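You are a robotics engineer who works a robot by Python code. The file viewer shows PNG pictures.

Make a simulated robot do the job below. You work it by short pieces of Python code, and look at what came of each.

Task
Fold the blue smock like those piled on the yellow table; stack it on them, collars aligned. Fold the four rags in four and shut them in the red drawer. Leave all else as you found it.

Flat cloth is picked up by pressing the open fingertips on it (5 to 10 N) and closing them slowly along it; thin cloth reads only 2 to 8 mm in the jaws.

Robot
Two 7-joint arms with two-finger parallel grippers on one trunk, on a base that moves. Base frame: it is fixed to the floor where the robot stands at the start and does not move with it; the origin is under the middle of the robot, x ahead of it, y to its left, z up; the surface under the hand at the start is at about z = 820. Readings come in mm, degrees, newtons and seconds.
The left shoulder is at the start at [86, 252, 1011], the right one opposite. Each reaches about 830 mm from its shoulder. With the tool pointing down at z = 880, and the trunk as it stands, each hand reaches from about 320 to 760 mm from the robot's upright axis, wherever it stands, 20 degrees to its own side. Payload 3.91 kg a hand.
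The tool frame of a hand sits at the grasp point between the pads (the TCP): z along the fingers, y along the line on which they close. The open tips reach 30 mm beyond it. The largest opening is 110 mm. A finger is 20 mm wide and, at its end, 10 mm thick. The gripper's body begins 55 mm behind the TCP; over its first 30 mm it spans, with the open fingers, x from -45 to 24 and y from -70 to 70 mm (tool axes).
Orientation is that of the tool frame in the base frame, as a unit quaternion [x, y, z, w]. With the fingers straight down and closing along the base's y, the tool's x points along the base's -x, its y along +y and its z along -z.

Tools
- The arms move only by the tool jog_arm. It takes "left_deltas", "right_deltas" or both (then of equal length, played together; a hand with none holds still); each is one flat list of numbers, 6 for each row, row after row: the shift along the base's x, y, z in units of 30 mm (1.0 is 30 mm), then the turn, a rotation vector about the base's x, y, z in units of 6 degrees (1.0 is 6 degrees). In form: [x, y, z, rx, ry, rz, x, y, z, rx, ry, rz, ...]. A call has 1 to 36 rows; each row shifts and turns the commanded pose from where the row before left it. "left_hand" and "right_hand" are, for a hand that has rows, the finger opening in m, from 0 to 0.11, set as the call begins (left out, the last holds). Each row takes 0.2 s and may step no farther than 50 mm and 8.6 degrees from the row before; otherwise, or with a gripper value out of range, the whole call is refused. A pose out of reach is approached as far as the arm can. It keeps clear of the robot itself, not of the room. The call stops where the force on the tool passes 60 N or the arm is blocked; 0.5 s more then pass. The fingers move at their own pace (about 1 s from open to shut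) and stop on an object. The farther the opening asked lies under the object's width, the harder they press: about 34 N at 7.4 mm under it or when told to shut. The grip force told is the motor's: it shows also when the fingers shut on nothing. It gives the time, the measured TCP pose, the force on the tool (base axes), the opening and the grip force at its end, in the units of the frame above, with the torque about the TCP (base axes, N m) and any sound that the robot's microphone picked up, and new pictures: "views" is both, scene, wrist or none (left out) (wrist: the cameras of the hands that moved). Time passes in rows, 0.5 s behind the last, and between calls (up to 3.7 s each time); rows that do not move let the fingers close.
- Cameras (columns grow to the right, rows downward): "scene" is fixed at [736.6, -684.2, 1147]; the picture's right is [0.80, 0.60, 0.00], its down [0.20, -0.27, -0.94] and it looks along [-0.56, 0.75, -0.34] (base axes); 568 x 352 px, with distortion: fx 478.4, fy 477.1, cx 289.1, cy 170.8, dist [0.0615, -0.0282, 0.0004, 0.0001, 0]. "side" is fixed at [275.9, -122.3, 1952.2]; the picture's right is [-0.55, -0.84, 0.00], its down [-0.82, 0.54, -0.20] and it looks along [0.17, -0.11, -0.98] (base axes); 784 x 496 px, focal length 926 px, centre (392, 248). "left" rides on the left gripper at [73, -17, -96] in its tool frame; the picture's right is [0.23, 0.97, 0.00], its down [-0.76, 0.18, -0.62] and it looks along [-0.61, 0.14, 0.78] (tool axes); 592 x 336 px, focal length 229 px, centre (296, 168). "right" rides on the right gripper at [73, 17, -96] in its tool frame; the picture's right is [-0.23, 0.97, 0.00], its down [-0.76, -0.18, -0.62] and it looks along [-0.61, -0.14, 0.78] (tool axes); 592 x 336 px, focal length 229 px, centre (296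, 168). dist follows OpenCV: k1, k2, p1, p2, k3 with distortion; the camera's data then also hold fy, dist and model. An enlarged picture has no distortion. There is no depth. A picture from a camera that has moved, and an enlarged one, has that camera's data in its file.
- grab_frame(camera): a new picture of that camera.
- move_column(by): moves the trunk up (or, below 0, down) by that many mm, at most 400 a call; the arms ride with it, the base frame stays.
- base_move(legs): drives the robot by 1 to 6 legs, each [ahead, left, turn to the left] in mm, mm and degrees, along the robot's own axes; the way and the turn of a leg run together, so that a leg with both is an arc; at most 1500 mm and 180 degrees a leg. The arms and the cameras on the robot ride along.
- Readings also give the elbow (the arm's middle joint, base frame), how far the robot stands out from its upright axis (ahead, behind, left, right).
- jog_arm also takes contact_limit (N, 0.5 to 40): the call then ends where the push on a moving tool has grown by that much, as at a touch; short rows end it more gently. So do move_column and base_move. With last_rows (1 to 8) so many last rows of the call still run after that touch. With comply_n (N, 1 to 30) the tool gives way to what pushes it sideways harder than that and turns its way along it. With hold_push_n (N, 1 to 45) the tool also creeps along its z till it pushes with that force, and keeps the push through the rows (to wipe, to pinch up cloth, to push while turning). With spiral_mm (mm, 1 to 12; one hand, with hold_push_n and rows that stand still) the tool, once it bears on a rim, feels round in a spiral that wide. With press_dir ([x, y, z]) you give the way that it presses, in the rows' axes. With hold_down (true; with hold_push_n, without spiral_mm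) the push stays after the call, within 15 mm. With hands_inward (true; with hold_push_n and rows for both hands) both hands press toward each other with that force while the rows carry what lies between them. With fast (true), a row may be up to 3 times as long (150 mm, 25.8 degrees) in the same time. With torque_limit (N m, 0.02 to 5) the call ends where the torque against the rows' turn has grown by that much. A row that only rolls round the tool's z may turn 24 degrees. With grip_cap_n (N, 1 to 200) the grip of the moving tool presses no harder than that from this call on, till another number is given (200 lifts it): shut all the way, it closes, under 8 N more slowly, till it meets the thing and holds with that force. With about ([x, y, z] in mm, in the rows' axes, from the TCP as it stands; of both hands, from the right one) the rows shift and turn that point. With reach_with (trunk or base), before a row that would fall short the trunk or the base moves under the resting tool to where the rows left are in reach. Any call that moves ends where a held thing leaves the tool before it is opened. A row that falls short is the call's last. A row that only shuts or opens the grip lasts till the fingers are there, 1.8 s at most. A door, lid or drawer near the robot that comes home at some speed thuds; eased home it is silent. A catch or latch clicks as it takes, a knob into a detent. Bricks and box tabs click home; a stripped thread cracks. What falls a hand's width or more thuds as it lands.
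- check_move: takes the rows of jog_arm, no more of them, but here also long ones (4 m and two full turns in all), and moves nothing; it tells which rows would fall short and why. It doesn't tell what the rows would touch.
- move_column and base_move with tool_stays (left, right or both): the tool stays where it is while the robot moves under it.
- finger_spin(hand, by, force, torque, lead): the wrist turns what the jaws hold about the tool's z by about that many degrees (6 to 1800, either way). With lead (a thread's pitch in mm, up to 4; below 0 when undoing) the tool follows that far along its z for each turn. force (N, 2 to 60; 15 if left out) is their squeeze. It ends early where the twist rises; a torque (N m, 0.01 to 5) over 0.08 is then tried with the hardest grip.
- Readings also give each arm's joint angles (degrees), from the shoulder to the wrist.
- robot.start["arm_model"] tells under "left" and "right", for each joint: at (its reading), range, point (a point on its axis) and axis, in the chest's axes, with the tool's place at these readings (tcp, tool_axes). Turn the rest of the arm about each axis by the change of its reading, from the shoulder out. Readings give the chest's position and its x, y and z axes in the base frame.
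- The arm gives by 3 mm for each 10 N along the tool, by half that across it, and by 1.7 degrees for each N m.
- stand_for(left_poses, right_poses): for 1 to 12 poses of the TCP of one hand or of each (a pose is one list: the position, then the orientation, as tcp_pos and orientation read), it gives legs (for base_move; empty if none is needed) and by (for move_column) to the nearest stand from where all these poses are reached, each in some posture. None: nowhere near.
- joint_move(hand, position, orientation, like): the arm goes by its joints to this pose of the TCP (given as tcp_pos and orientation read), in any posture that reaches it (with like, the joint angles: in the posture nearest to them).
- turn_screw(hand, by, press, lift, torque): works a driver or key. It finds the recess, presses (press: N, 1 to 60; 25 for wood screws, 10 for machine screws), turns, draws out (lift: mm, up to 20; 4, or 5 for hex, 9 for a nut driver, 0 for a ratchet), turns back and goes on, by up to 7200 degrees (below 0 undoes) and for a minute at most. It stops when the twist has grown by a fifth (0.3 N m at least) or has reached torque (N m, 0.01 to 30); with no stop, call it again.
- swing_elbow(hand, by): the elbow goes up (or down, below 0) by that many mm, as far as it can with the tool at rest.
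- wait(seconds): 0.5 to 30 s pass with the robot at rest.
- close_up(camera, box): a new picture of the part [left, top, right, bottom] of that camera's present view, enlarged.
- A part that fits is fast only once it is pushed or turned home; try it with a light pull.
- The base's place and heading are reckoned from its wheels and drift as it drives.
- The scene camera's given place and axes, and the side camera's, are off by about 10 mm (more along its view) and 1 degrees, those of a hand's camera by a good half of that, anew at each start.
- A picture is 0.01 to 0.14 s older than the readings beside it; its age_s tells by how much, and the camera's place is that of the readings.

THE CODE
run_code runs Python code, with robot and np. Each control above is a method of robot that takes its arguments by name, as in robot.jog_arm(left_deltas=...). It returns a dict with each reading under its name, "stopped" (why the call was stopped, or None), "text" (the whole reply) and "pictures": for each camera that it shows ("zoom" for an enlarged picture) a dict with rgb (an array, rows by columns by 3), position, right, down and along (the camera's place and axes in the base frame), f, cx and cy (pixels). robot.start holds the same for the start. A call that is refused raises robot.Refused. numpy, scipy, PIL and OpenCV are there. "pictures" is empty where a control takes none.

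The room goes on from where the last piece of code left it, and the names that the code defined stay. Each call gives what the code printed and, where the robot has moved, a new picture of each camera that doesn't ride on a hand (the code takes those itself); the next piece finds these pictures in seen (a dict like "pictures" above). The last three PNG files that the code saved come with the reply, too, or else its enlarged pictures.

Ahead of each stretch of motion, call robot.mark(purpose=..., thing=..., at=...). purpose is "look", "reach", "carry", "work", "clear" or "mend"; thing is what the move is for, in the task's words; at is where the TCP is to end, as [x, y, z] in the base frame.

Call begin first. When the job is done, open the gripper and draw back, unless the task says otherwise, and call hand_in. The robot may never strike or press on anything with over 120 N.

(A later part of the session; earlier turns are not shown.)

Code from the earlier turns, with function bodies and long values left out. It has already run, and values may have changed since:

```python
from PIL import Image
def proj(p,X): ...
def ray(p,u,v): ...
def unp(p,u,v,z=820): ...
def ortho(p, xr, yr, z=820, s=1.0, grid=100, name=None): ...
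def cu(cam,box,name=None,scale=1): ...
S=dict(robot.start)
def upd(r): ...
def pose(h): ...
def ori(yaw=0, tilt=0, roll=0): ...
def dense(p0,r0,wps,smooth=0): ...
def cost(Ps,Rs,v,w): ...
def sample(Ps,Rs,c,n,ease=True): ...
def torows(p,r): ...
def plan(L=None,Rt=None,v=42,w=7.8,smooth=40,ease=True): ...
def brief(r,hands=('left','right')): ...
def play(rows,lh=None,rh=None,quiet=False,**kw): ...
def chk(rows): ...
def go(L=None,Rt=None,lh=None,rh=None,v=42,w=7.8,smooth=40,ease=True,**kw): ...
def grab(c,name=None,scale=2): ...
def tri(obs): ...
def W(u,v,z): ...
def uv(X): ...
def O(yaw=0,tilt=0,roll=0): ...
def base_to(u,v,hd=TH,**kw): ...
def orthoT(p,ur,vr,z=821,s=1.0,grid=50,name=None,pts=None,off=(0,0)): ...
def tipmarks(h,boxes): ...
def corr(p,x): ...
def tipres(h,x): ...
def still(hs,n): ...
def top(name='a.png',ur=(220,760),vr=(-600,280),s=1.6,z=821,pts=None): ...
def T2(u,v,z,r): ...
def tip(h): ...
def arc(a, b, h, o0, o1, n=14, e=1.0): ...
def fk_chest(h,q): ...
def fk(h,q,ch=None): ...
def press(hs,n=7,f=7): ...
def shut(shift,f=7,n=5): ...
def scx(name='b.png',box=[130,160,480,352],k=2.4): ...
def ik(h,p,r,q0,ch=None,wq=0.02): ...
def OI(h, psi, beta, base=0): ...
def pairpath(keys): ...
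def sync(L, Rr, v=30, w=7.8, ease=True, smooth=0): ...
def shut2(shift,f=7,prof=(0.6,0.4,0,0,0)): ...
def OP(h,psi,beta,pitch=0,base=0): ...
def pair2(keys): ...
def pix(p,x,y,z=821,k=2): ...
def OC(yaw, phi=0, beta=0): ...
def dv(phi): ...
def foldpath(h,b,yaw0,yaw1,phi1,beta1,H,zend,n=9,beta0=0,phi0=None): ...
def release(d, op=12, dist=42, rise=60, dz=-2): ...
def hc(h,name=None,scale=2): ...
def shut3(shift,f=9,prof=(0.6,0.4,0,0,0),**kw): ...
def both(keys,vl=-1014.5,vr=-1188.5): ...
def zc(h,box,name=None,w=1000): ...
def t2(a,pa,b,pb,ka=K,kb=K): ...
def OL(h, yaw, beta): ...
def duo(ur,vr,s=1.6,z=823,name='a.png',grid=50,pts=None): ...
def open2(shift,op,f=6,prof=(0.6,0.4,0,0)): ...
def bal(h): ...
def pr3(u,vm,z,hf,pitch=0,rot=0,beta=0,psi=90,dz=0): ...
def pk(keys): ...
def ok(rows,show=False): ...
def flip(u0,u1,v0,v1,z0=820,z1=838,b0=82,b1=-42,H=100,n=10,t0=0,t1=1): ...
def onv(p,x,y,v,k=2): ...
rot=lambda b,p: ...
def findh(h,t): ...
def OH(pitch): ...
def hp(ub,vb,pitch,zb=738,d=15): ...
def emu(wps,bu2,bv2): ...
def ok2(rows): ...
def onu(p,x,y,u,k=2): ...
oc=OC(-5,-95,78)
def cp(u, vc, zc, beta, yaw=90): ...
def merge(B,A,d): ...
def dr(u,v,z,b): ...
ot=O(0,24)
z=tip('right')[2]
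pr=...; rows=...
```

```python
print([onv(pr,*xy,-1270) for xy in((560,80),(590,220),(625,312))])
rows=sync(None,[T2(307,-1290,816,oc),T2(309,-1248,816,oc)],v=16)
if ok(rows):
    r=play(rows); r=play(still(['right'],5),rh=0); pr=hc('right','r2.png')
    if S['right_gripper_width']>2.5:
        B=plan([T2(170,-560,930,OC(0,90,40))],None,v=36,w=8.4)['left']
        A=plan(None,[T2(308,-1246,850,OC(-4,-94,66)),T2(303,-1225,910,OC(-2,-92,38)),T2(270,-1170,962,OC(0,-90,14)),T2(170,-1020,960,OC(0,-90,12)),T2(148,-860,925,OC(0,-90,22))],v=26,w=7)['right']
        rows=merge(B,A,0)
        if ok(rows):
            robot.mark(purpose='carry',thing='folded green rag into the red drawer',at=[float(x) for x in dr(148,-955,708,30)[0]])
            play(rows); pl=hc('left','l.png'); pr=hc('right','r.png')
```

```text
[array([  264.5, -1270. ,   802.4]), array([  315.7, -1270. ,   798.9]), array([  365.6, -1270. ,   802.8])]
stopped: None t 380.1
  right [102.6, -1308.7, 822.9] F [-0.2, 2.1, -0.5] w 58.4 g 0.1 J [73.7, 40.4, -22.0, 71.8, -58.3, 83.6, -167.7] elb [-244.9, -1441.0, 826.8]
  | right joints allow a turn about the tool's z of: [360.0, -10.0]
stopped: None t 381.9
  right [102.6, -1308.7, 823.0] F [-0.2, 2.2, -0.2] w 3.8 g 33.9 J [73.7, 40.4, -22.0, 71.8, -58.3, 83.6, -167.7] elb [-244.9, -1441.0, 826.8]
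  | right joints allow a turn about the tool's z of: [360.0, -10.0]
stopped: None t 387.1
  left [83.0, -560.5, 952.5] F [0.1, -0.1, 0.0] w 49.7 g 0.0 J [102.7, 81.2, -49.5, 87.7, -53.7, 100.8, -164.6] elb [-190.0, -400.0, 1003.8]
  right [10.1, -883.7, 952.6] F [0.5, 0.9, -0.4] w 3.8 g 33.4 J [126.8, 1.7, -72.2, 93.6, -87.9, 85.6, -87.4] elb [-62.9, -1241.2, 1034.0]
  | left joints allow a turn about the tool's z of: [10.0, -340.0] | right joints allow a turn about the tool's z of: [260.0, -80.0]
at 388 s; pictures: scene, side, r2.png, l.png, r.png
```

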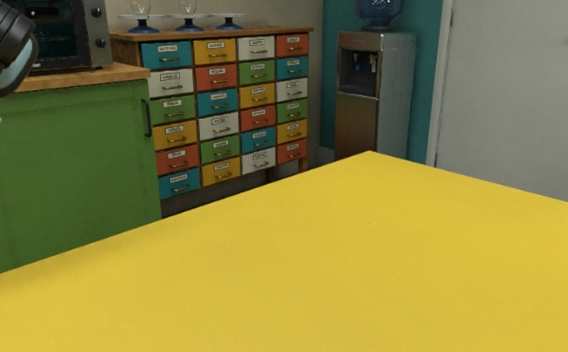

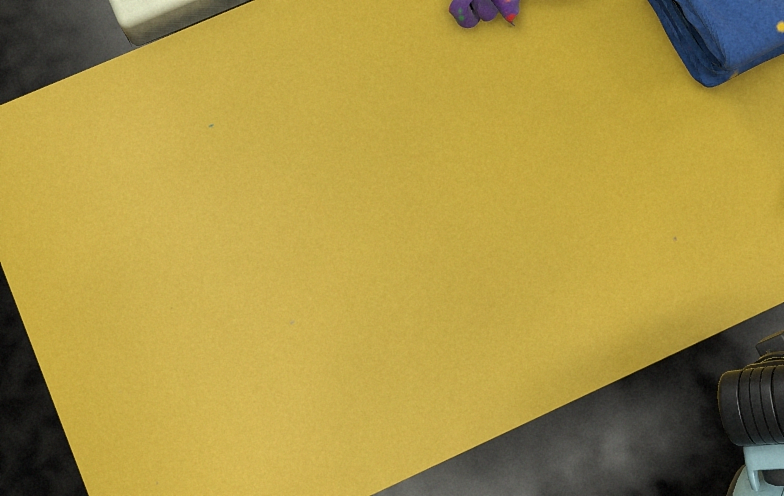

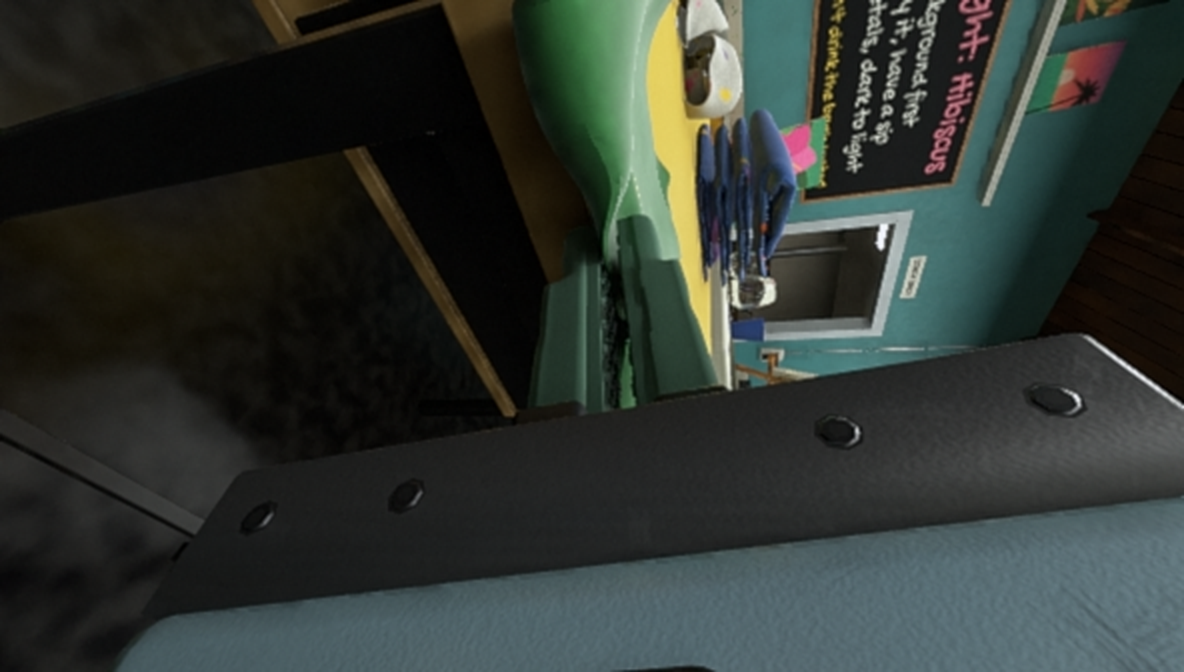

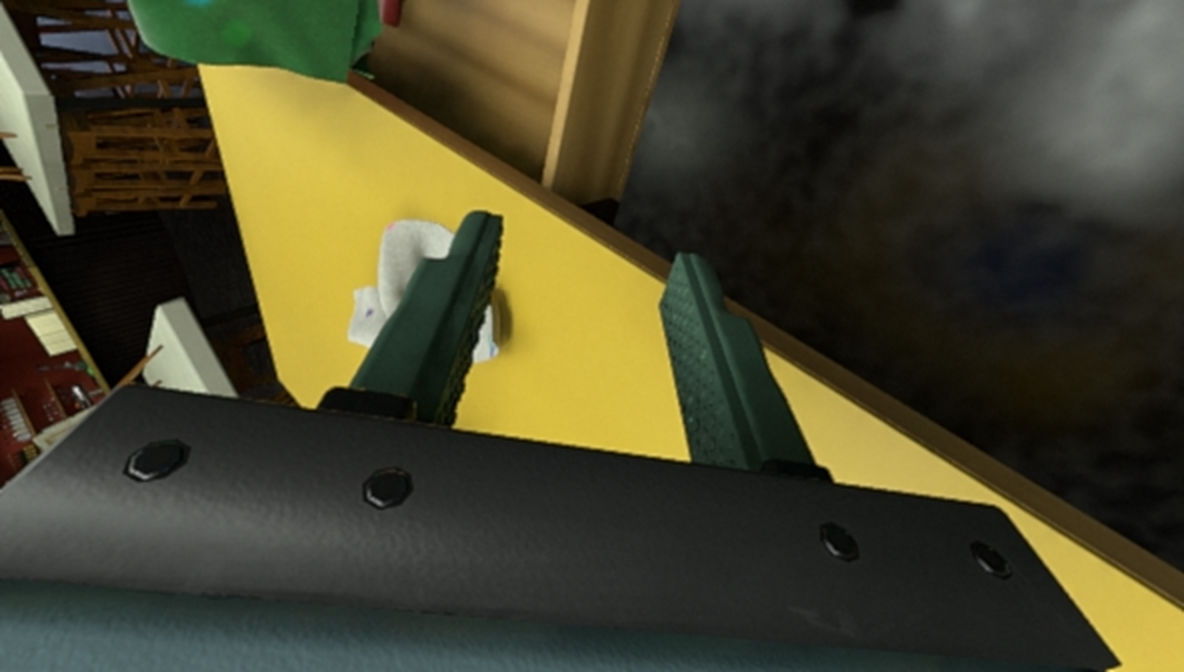

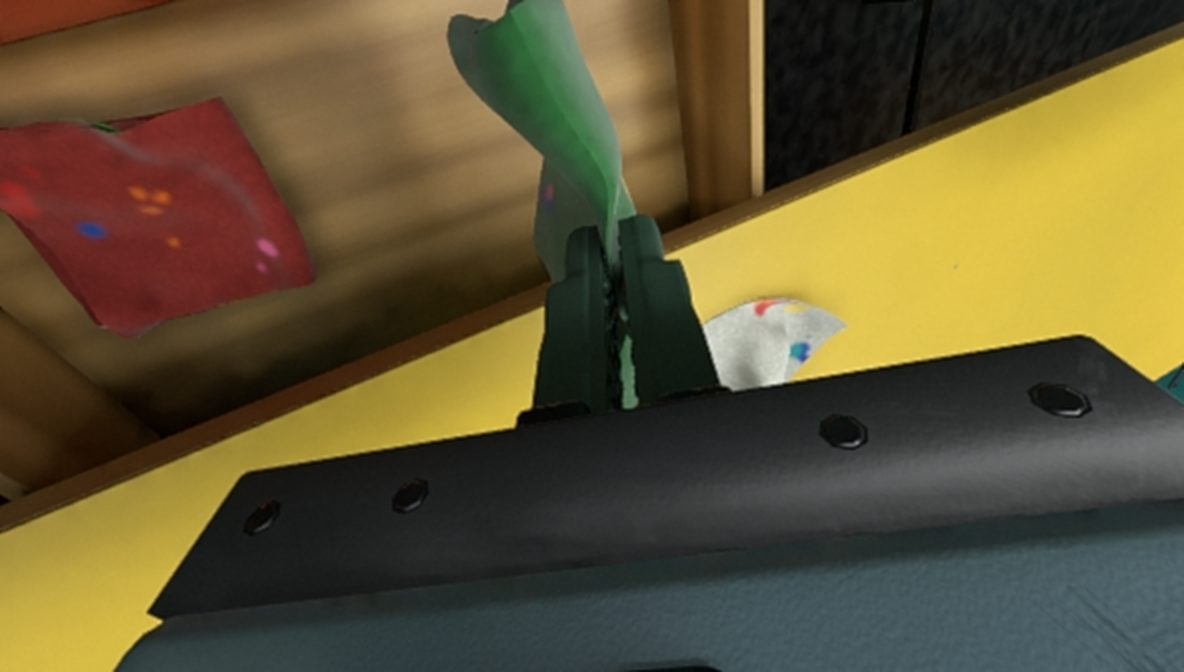

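```python
print('red spine',pix(pr,220,98,706),pix(pr,314,280,706),'left wall',pix(pr,690,215,700))
wp=[dr(146,-805,865,28),dr(146,-795,818,32),dr(146,-845,775,34),dr(146,-905,736,34),dr(146,-946,714,32)]
rows=sync(None,wp,v=22)
if ok(rows):
    play(rows); pl=hc('left','l.png'); pr=hc('right','r.png'); print(tip('right'))
```

```text
red spine [  87.84 -989.78] [  200.21 -1006.32] left wall [ 271.02 -710.74]
stopped: None t 391.5
  right [-5.8, -973.7, 739.0] F [0.6, 1.2, 0.0] w 3.8 g 33.0 J [103.2, 24.9, -86.0, 110.9, -107.1, 60.1, -95.8] elb [-124.1, -1365.0, 900.0]
  | right joints allow a turn about the tool's z of: [310.0, -80.0]
[ 146.58 -946.66  713.6 ]
at 392 s; pictures: scene, side, l.png, r.png
```

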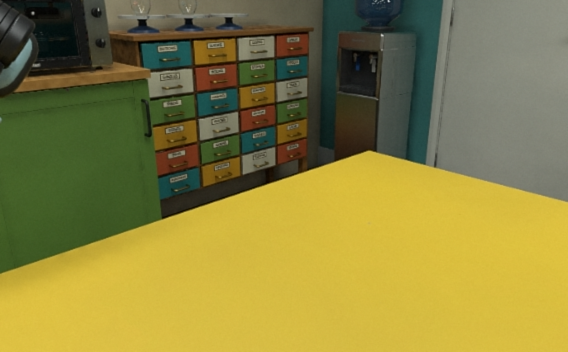

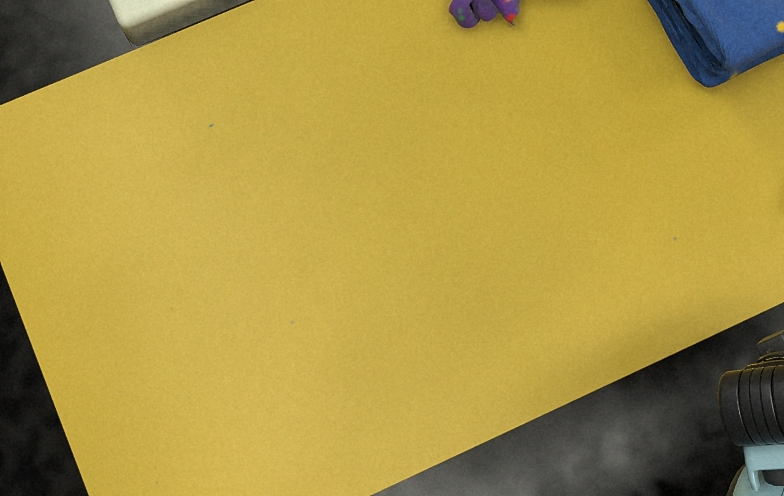

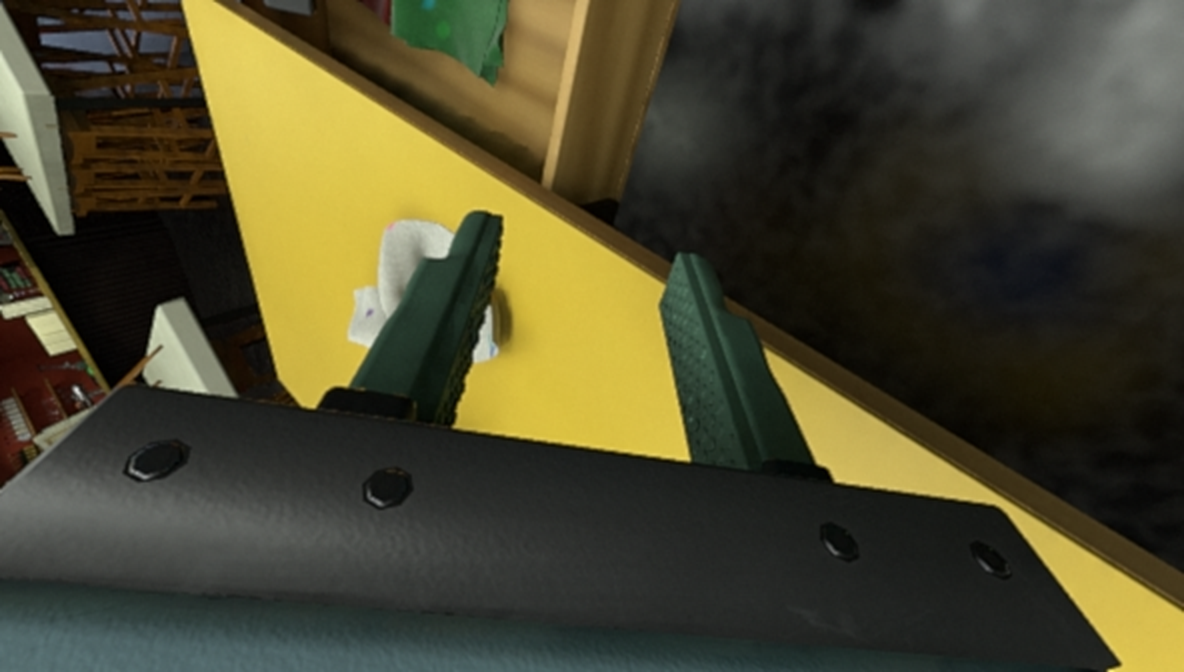

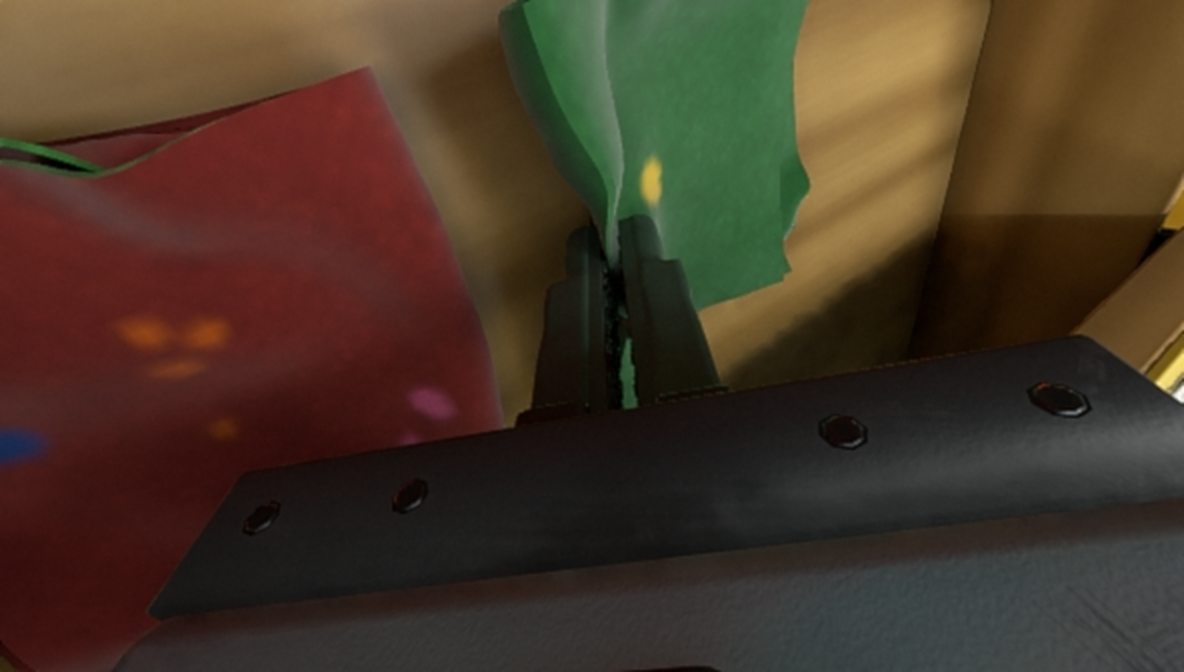

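```python
robot.mark(purpose='clear',thing='let go of the green rag in the drawer',at=[float(x) for x in dr(146,-990,800,25)[0]])
play(sync(None,[dr(146,-949,715,32),dr(146,-962,722,32),dr(146,-978,740,30)],v=9),rh=18,quiet=True)
go(None,[dr(146,-995,810,22),dr(148,-985,880,12)],v=30,quiet=True)
pr=hc('right','r2.png')
robot.mark(purpose='reach',thing='grey rag, two of its corners',at=[float(x) for x in T2(330,-870,830,O(-45))[0]])
rows=plan([T2(300,-665,935,OC(10,90,12))],[T2(290,-900,930,OC(-10,-90,12))],v=34)
if ok(rows):
    play(rows,lh=36,rh=30); pl=hc('left','l.png'); pr=hc('right','r.png')
```

```text
stopped: None t 396.7
  left [193.7, -696.9, 965.0] F [-0.3, -0.2, -0.2] w 35.8 g 0.1 J [127.7, 49.9, -69.7, 77.5, -81.8, 106.6, -138.8] elb [-45.9, -513.0, 1035.8]
  right [144.2, -940.7, 958.7] F [0.2, 0.2, -0.1] w 29.8 g 0.0 J [133.5, -5.1, -77.8, 55.9, -83.6, 93.4, -107.2] elb [-66.0, -1200.1, 1069.1]
  | left joints allow a turn about the tool's z of: [30.0, -310.0] | right joints allow a turn about the tool's z of: [280.0, -60.0]
at 397 s; pictures: scene, side, r2.png, l.png, r.png
```

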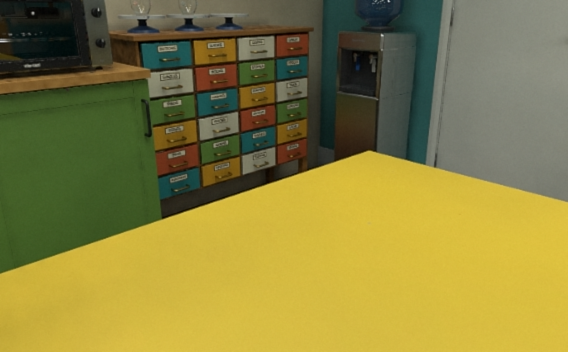

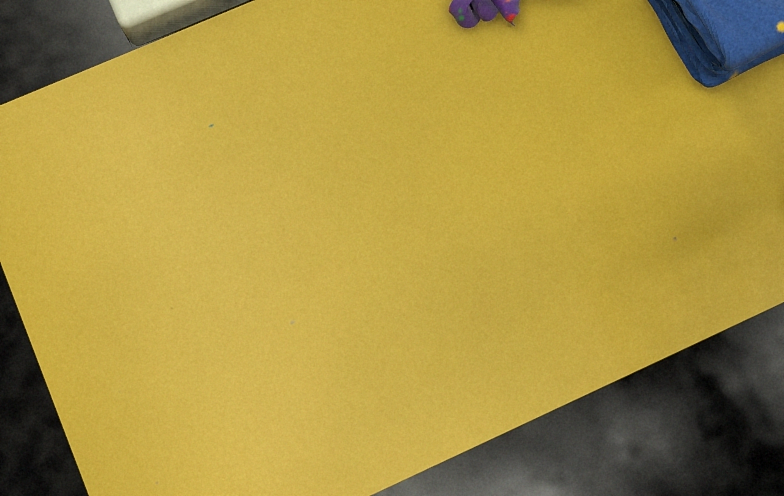

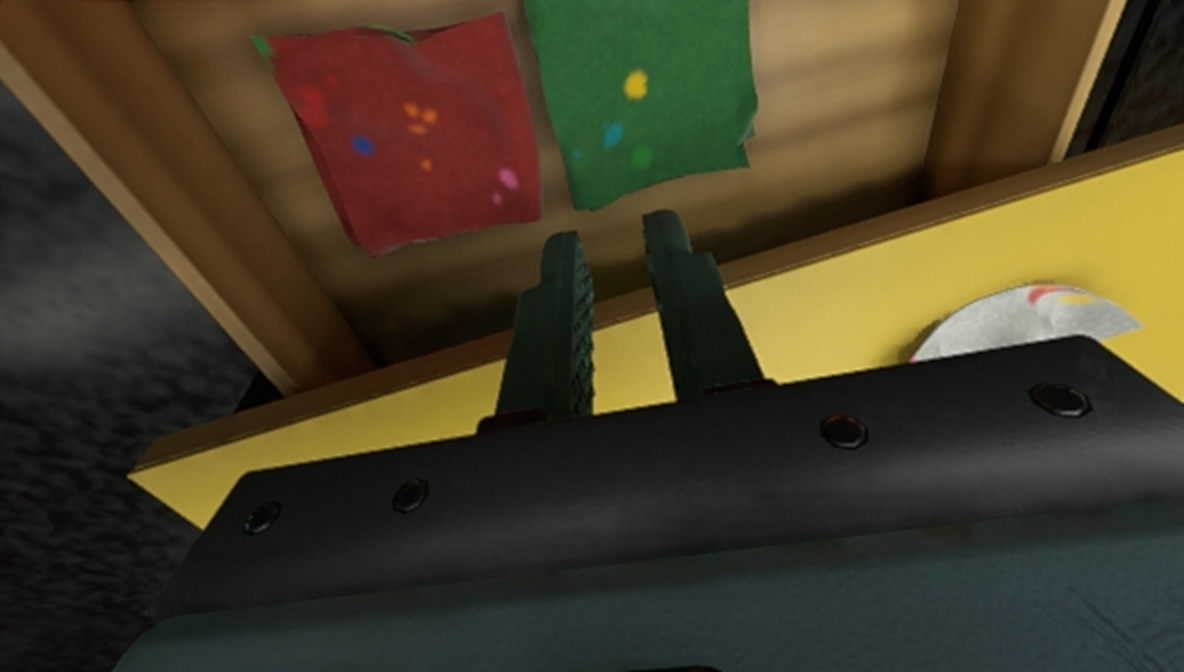

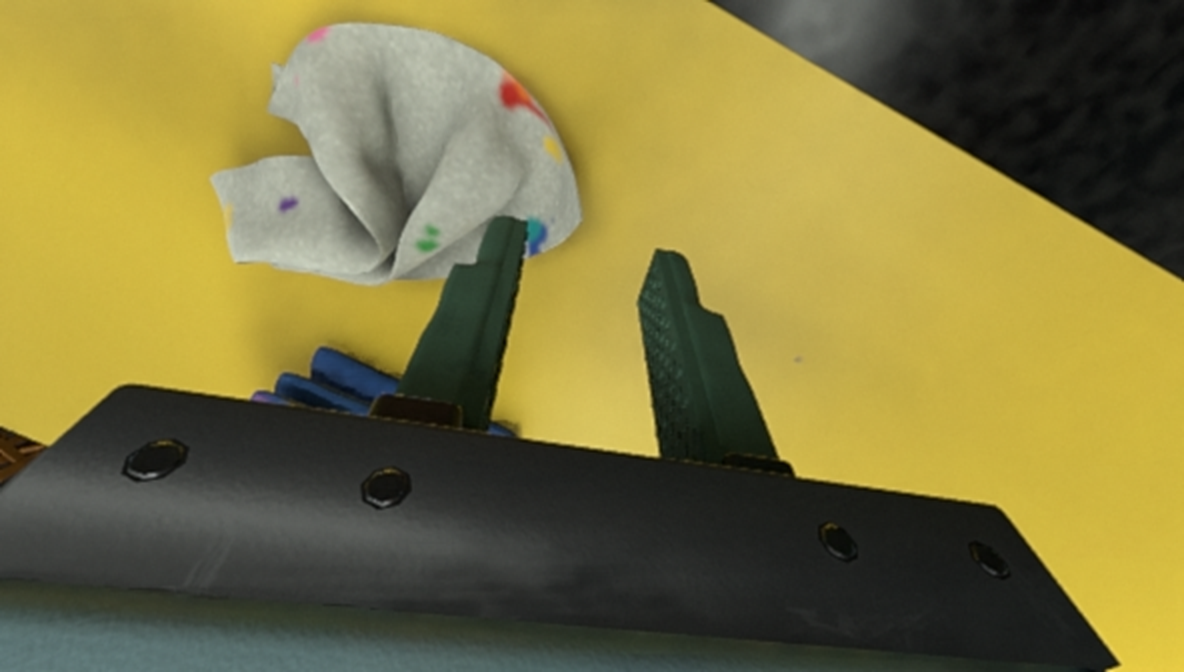

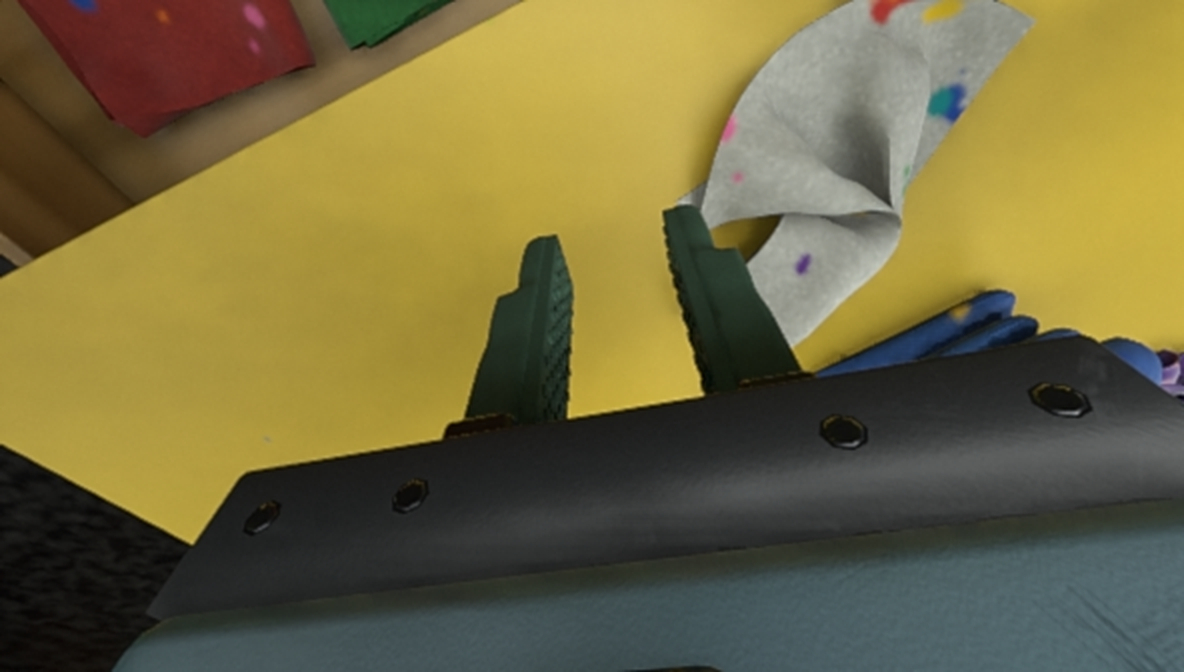

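```python
z1=zc('left',[90,0,310,150],'a.png',w=1184); z2=zc('right',[310,0,540,180],'b.png',w=1184)
def crop(p,box,w=590):
    im=Image.fromarray(p['rgb']).crop(box); return im.resize((w,int(im.height*w/im.width)),Image.LANCZOS)
cs=[crop(findh('left',207.3),(420,70,592,310)),crop(findh('left',210.7),(350,75,530,215)),crop(findh('left',333.9),(40,70,170,210)),crop(findh('right',304.5),(470,0,592,85)),crop(findh('left',318.7),(280,15,515,160))]
im=Image.new('RGB',(1770,1120)); 
for c,xy in zip(cs,((0,0),(590,0),(1180,0),(590,470),(1180,650))): im.paste(c,xy)
im.resize((1416,896),Image.LANCZOS).save('c.png')
```

```text
at 397 s; pictures: a.png, b.png, c.png
```

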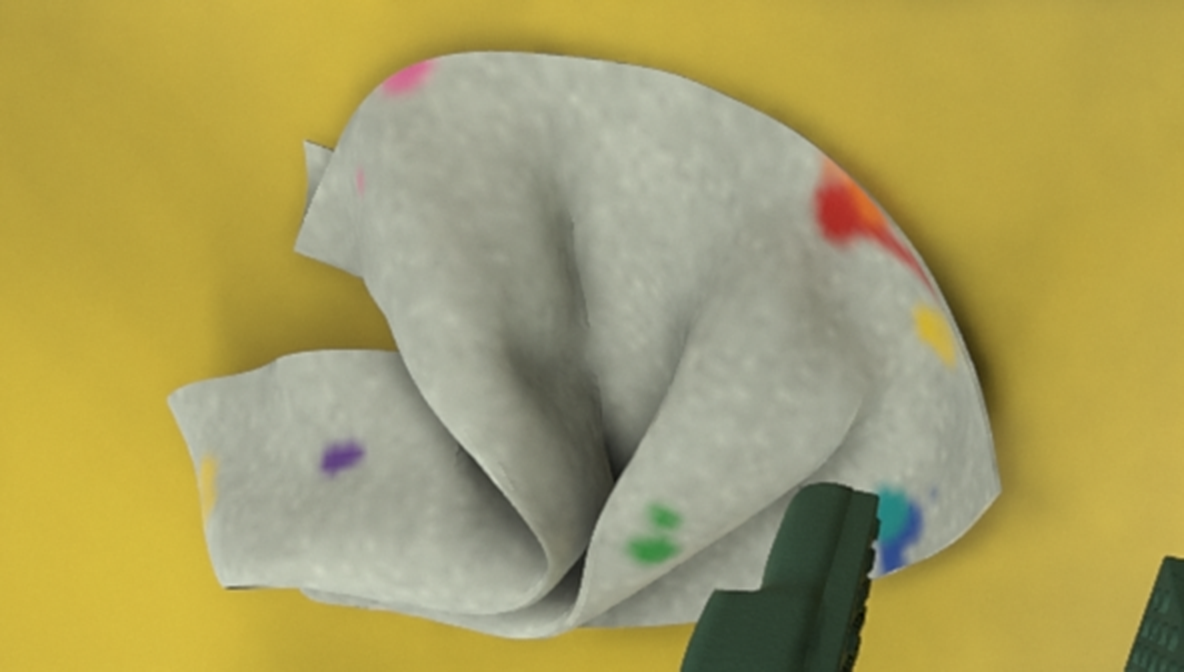

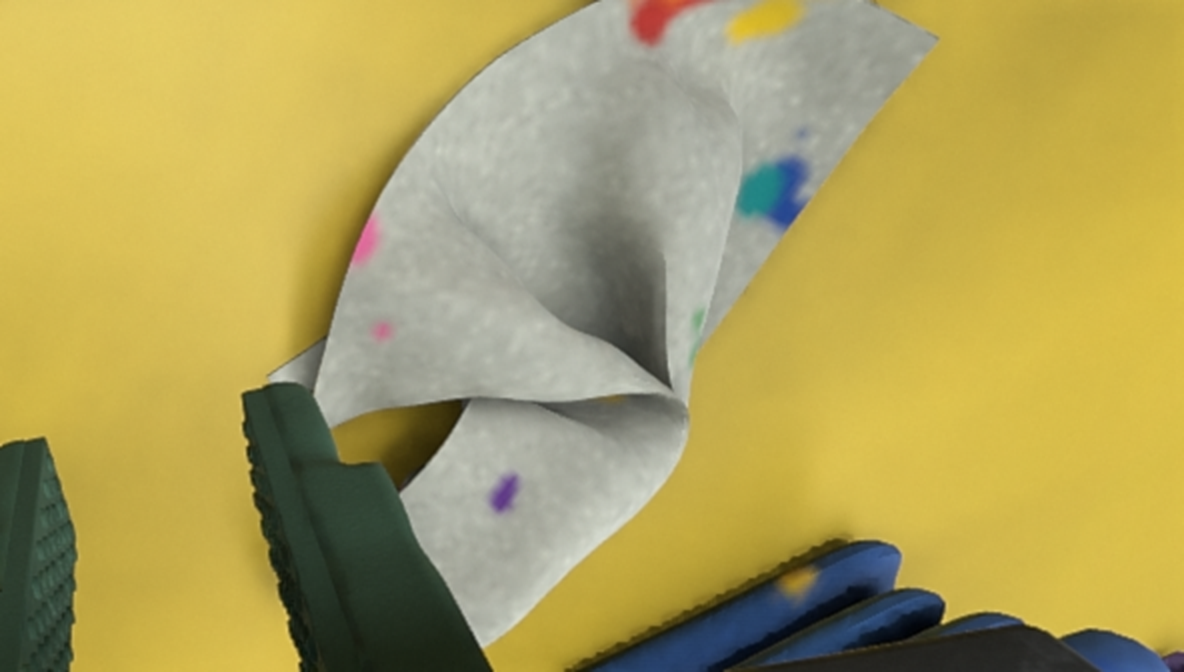

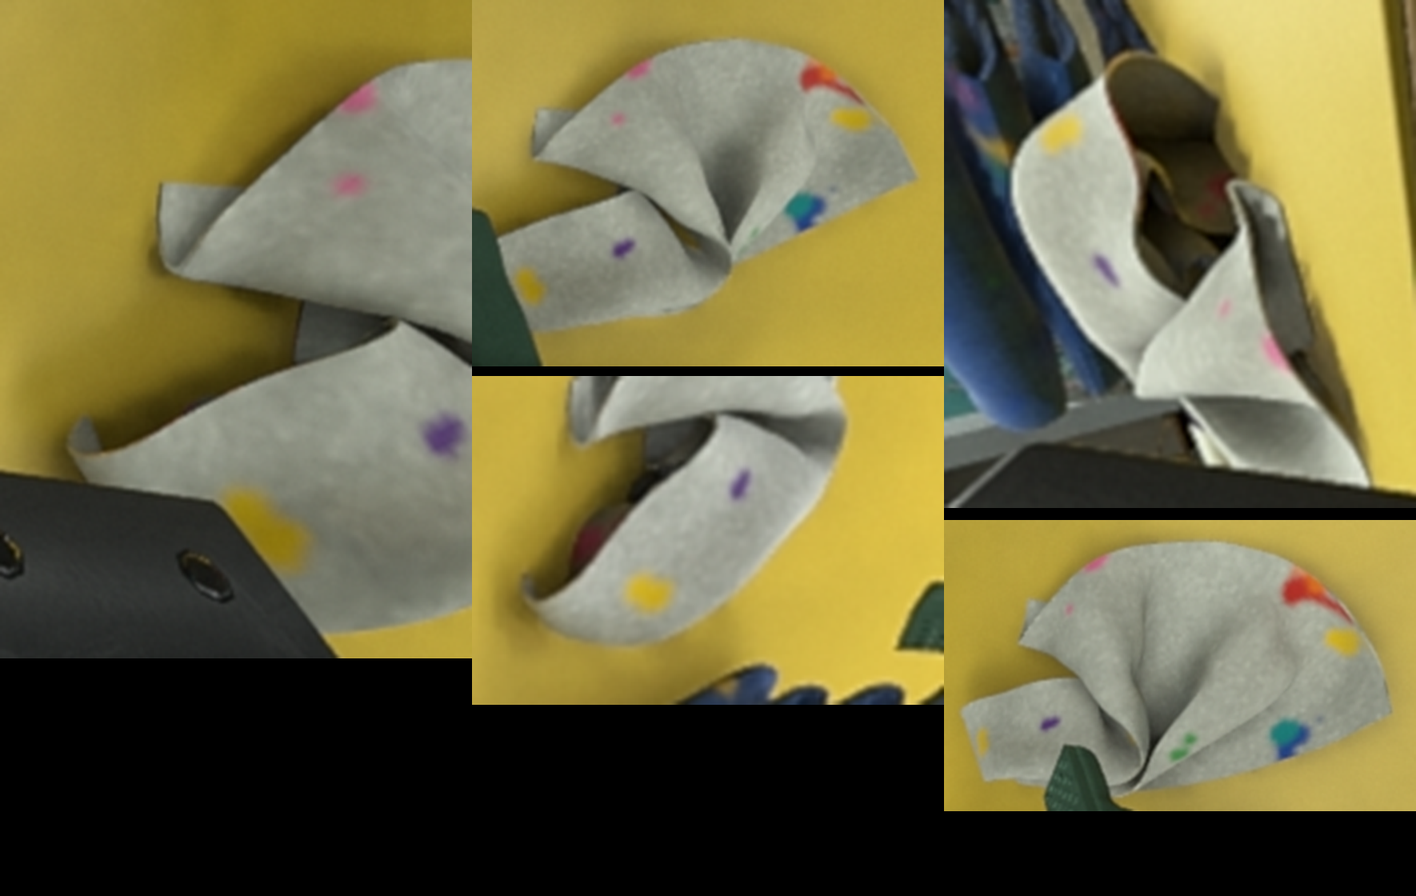

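```python
P318=findh('left',318.7); P210=findh('left',210.7); P304=findh('left',304.5); P298=findh('left',298.7)
def tr(*obs):
    X,e=tri([(p,x/2,y/2) for p,x,y in obs]); return uv(X).round(1),e
pts={}
pts['left']=tr((z1,1000,492),(z2,938,38),(P318,1005,220),(P210,1040,287),(P298,943,305))
pts['red']=tr((z1,835,215),(z2,652,22),(P318,915,100),(P210,960,208),(P298,858,188))
pts['pink']=tr((z1,408,78),(z2,365,240),(P318,712,73),(P210,828,203),(P298,676,157))
pts['apex']=tr((z1,296,250),(P318,635,151),(P210,747,270),(P298,610,217),(P304,765,269))
pts['C1']=tr((z1,304,141),(z2,268,377),(P318,645,109),(P210,750,234),(P298,617,180),(P304,795,239))
pts['farapex']=tr((z1,575,622),(z2,685,400),(P318,752,297),(P210,897,346))
pts['yellow']=tr((z1,935,335),(z2,765,20),(P318,956,151),(P210,989,242))
pts['teal']=tr((z2,760,190),(P318,900,243),(P210,950,308))
pts['roll']=tr((z1,168,398),(P318,578,218),(P298,556,278))
for k,v in pts.items(): print(k,v)
orthoT(P318,(250,480),(-920,-660),s=4,z=826,grid=20,name='a.png'); orthoT(z1,(250,480),(-920,-660),s=4,z=826,grid=20,name='b.png')
z3=zc('left',[245,60,305,135],'c.png',w=1000)
```

```text
left (array([ 326.3, -675.8,  843.2]), [0.5, 1.1, 0.2, 0.5, 0.8])
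red (array([ 295.5, -732.7,  821.2]), [1.0, 1.4, 2.0, 1.9, 0.5])
pink (array([ 308.4, -822.1,  832.6]), [0.4, 0.5, 0.5, 0.5, 0.8])
apex (array([ 357.8, -851.2,  826.8]), [0.5, 0.2, 1.2, 0.5, 1.3])
C1 (array([ 336.5, -854.6,  819.7]), [1.1, 1.1, 0.6, 0.5, 0.5, 1.1])
farapex (array([ 387. , -755.2,  860.8]), [7.9, 6.2, 10.0, 11.4])
yellow (array([ 308.8, -704.2,  822.7]), [0.3, 0.6, 0.7, 0.4])
teal (array([ 356.1, -698.8,  816.9]), [0.8, 1.2, 0.9])
roll (array([ 401.3, -869.8,  845.9]), [1.3, 0.7, 0.9])
at 397 s; pictures: a.png, b.png, c.png
```

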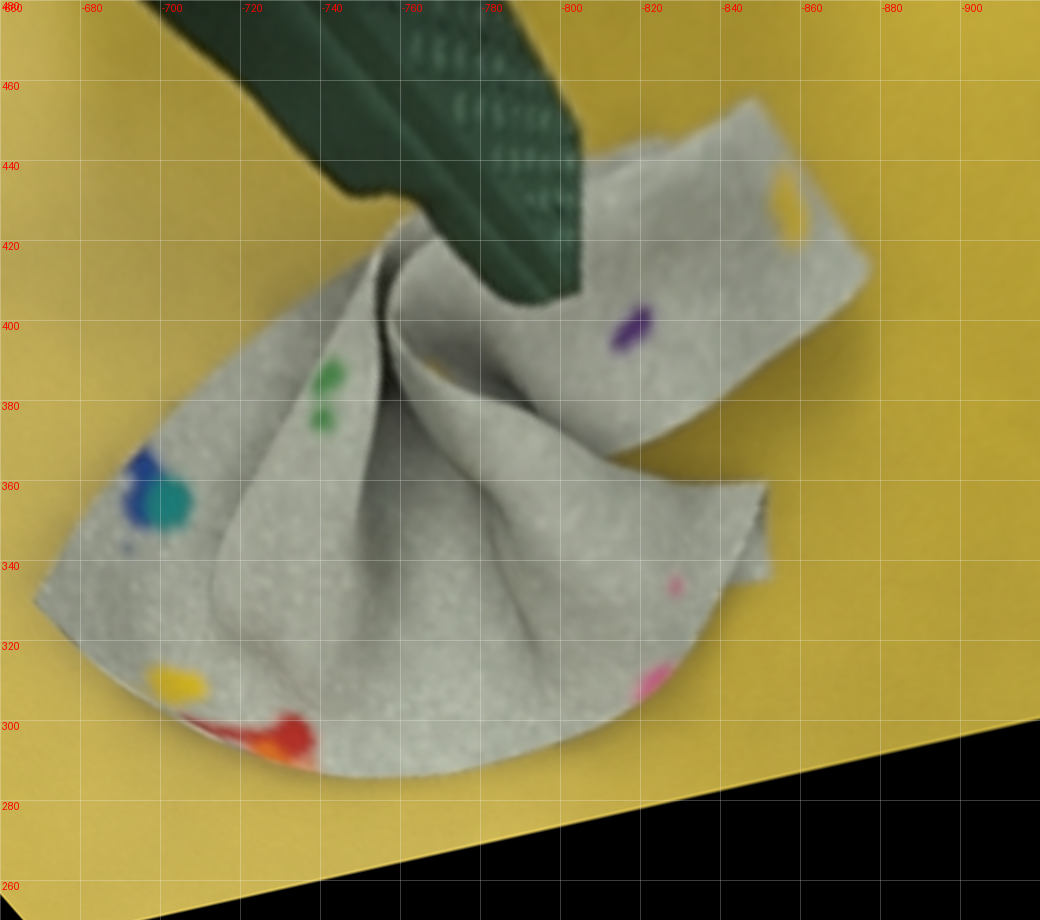

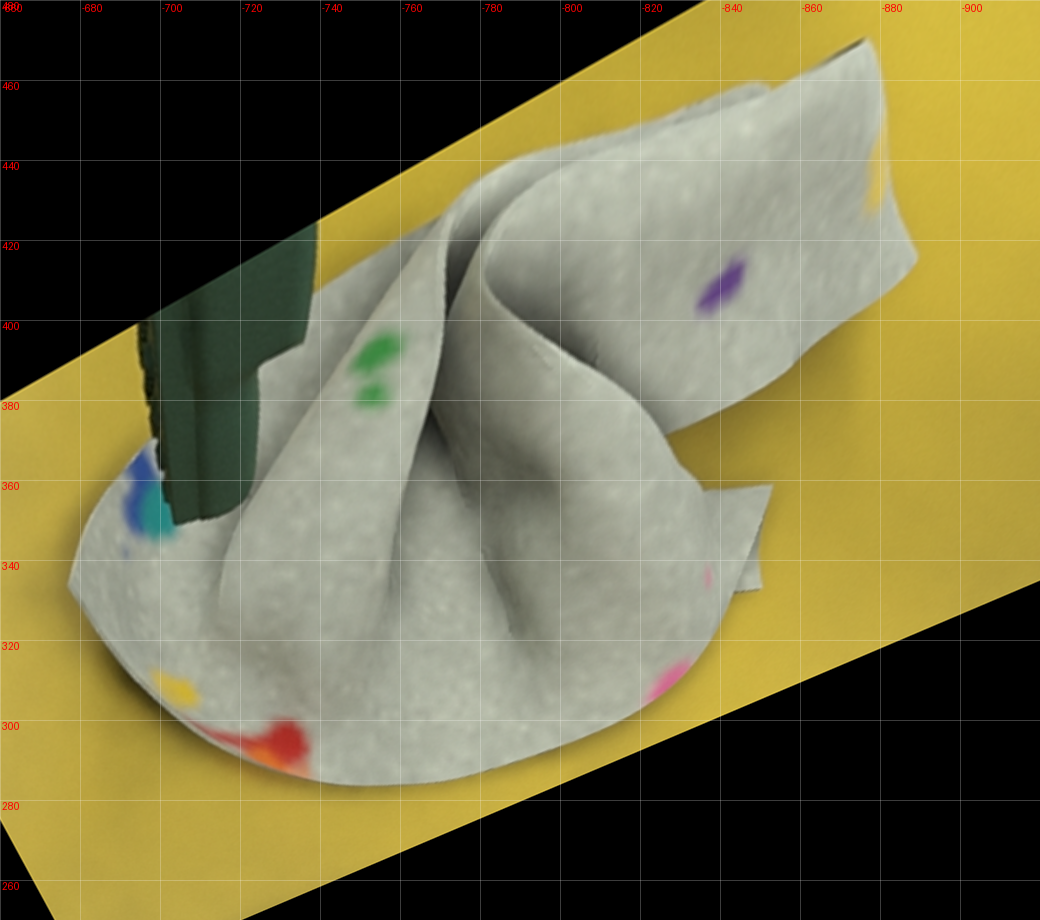

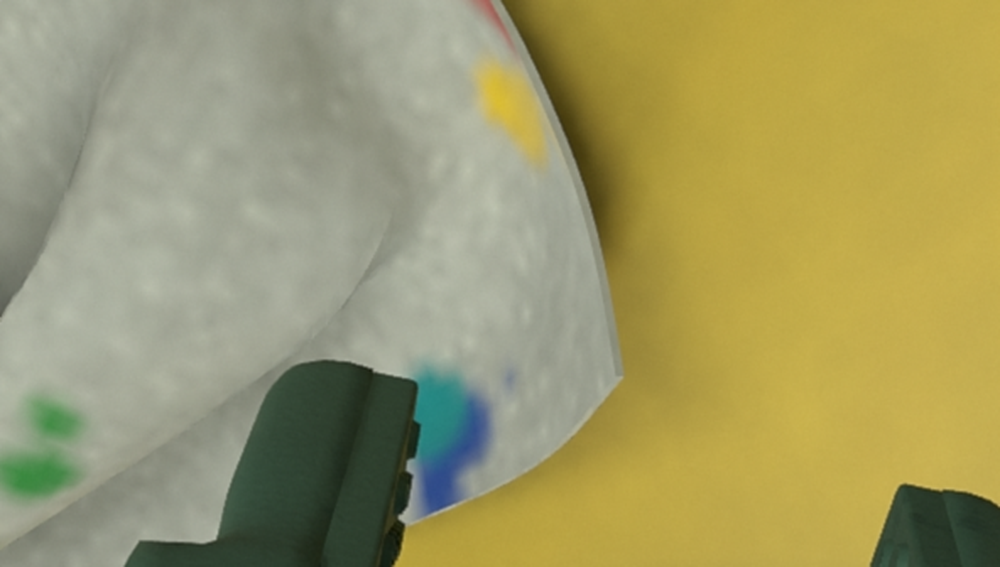

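```python
oG=OC(12,102,50)
C2=np.array([326.3,-675.8]); din=dv(-78)
robot.mark(purpose='reach',thing='grey rag, raised corner',at=[float(x) for x in T2(*(C2+14*din),840,oG)[0]])
rows=plan([T2(*(C2-45*din),880,OC(12,102,40)),T2(*(C2-22*din),841,oG)],[T2(190,-1200,920,OC(-50,-90,45))],v=30,w=8)
if ok(rows) and ok(plan([T2(*(C2-22*din),841,oG),T2(*(C2+14*din),840,oG)])):
    play(rows,lh=24,rh=40); pl=hc('left','l.png'); print(tip('left')); z1=zc('left',[200,30,400,170],'a.png')
```

```text
stopped: None t 399.7
  left [214.2, -673.6, 860.6] F [-0.1, -0.1, 0.1] w 23.8 g 0.0 J [101.2, 59.7, -57.4, 72.1, -58.2, 79.6, -161.3] elb [-94.0, -467.1, 951.9]
  right [-3.2, -1235.6, 940.6] F [0.4, 1.3, 0.1] w 39.8 g 0.1 J [109.1, 64.4, -59.4, 111.8, -59.5, 74.4, -83.9] elb [-278.1, -1518.0, 981.9]
  | left joints allow a turn about the tool's z of: [10.0, -350.0] | right joints allow a turn about the tool's z of: [260.0, -90.0]
[ 321.79 -654.19  841.24]
at 400 s; pictures: scene, side, l.png, a.png
```

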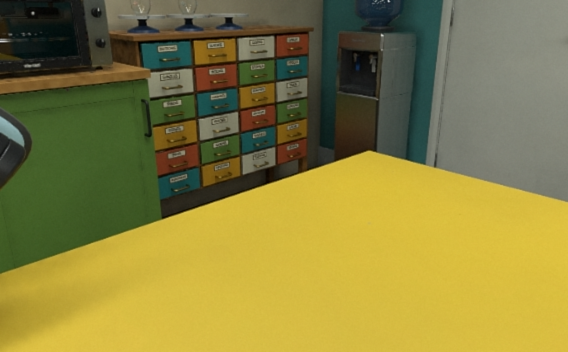

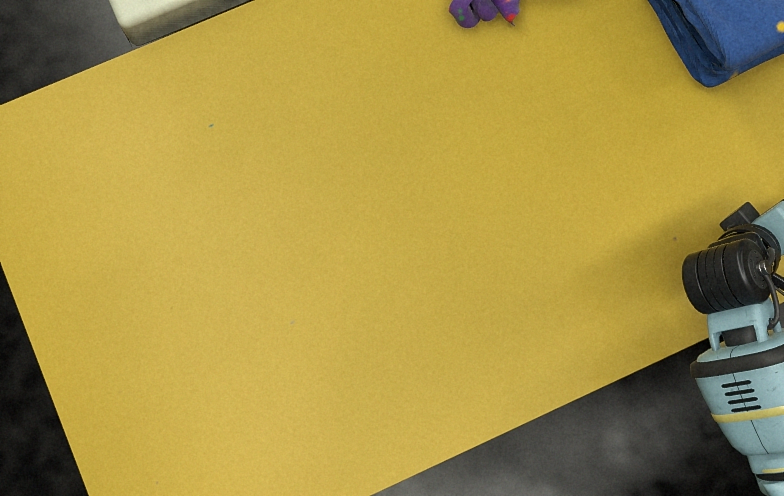

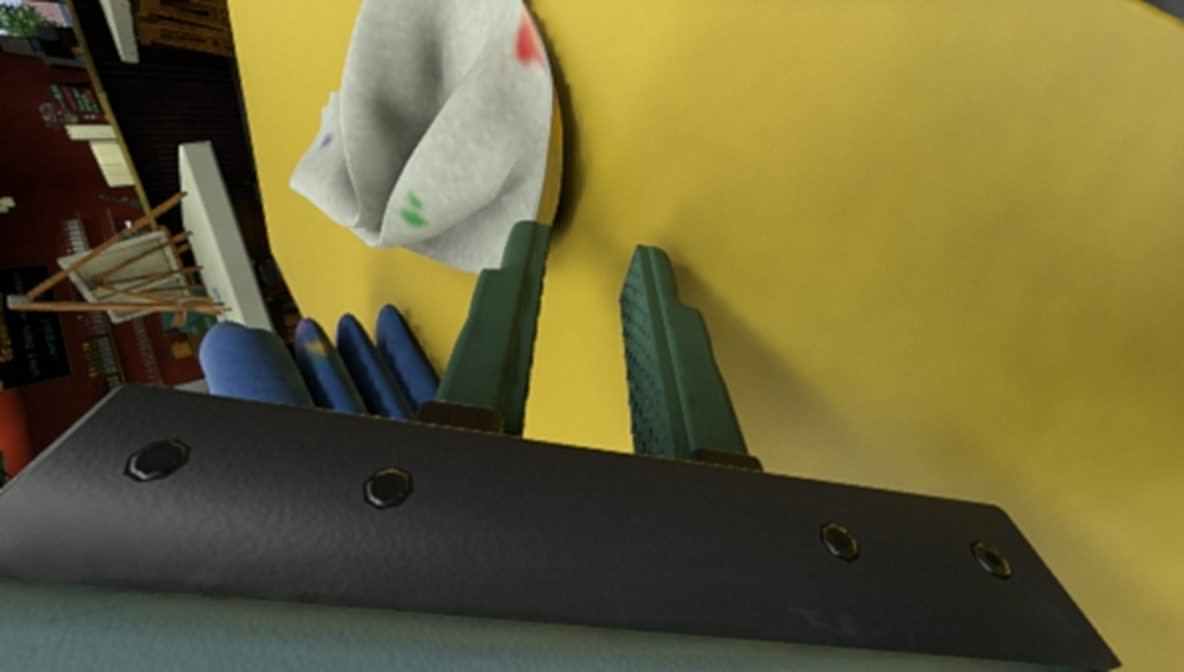

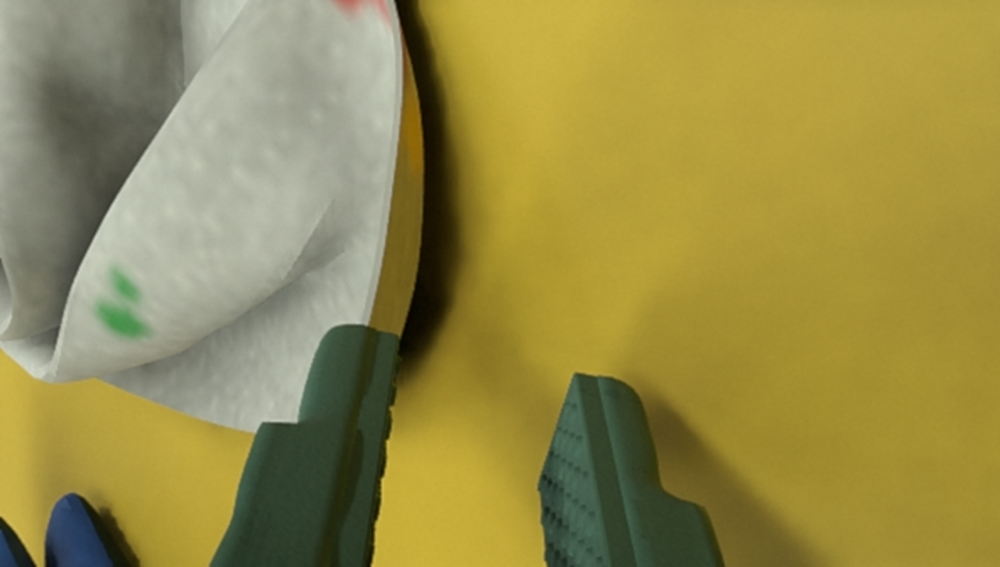

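```python
r=play(sync([T2(*(C2-9*din),848,oG),T2(*(C2+1*din),846,oG),T2(*(C2+16*din),839,oG)],None,v=9))
pl=hc('left','l2.png')
r=play(still(['left'],4),lh=0)
pl=hc('left','l.png'); print(tip('left'))
```

```text
stopped: None t 401.1
  left [216.0, -712.3, 858.3] F [0.0, 0.0, 0.0] w 23.8 g 0.0 J [101.2, 57.2, -57.8, 75.4, -60.3, 76.2, -156.9] elb [-85.0, -477.0, 947.0]
  | left joints allow a turn about the tool's z of: [10.0, -360.0]
stopped: None t 402.5
  left [215.9, -712.1, 857.8] F [0.1, -0.2, 0.2] w 1.9 g 33.9 J [100.9, 57.2, -57.6, 75.2, -59.9, 76.1, -157.3] elb [-84.9, -477.0, 946.1]
  | left joints allow a turn about the tool's z of: [10.0, -360.0]
[ 329.45 -692.05  838.54]
at 403 s; pictures: scene, side, l2.png, l.png
```

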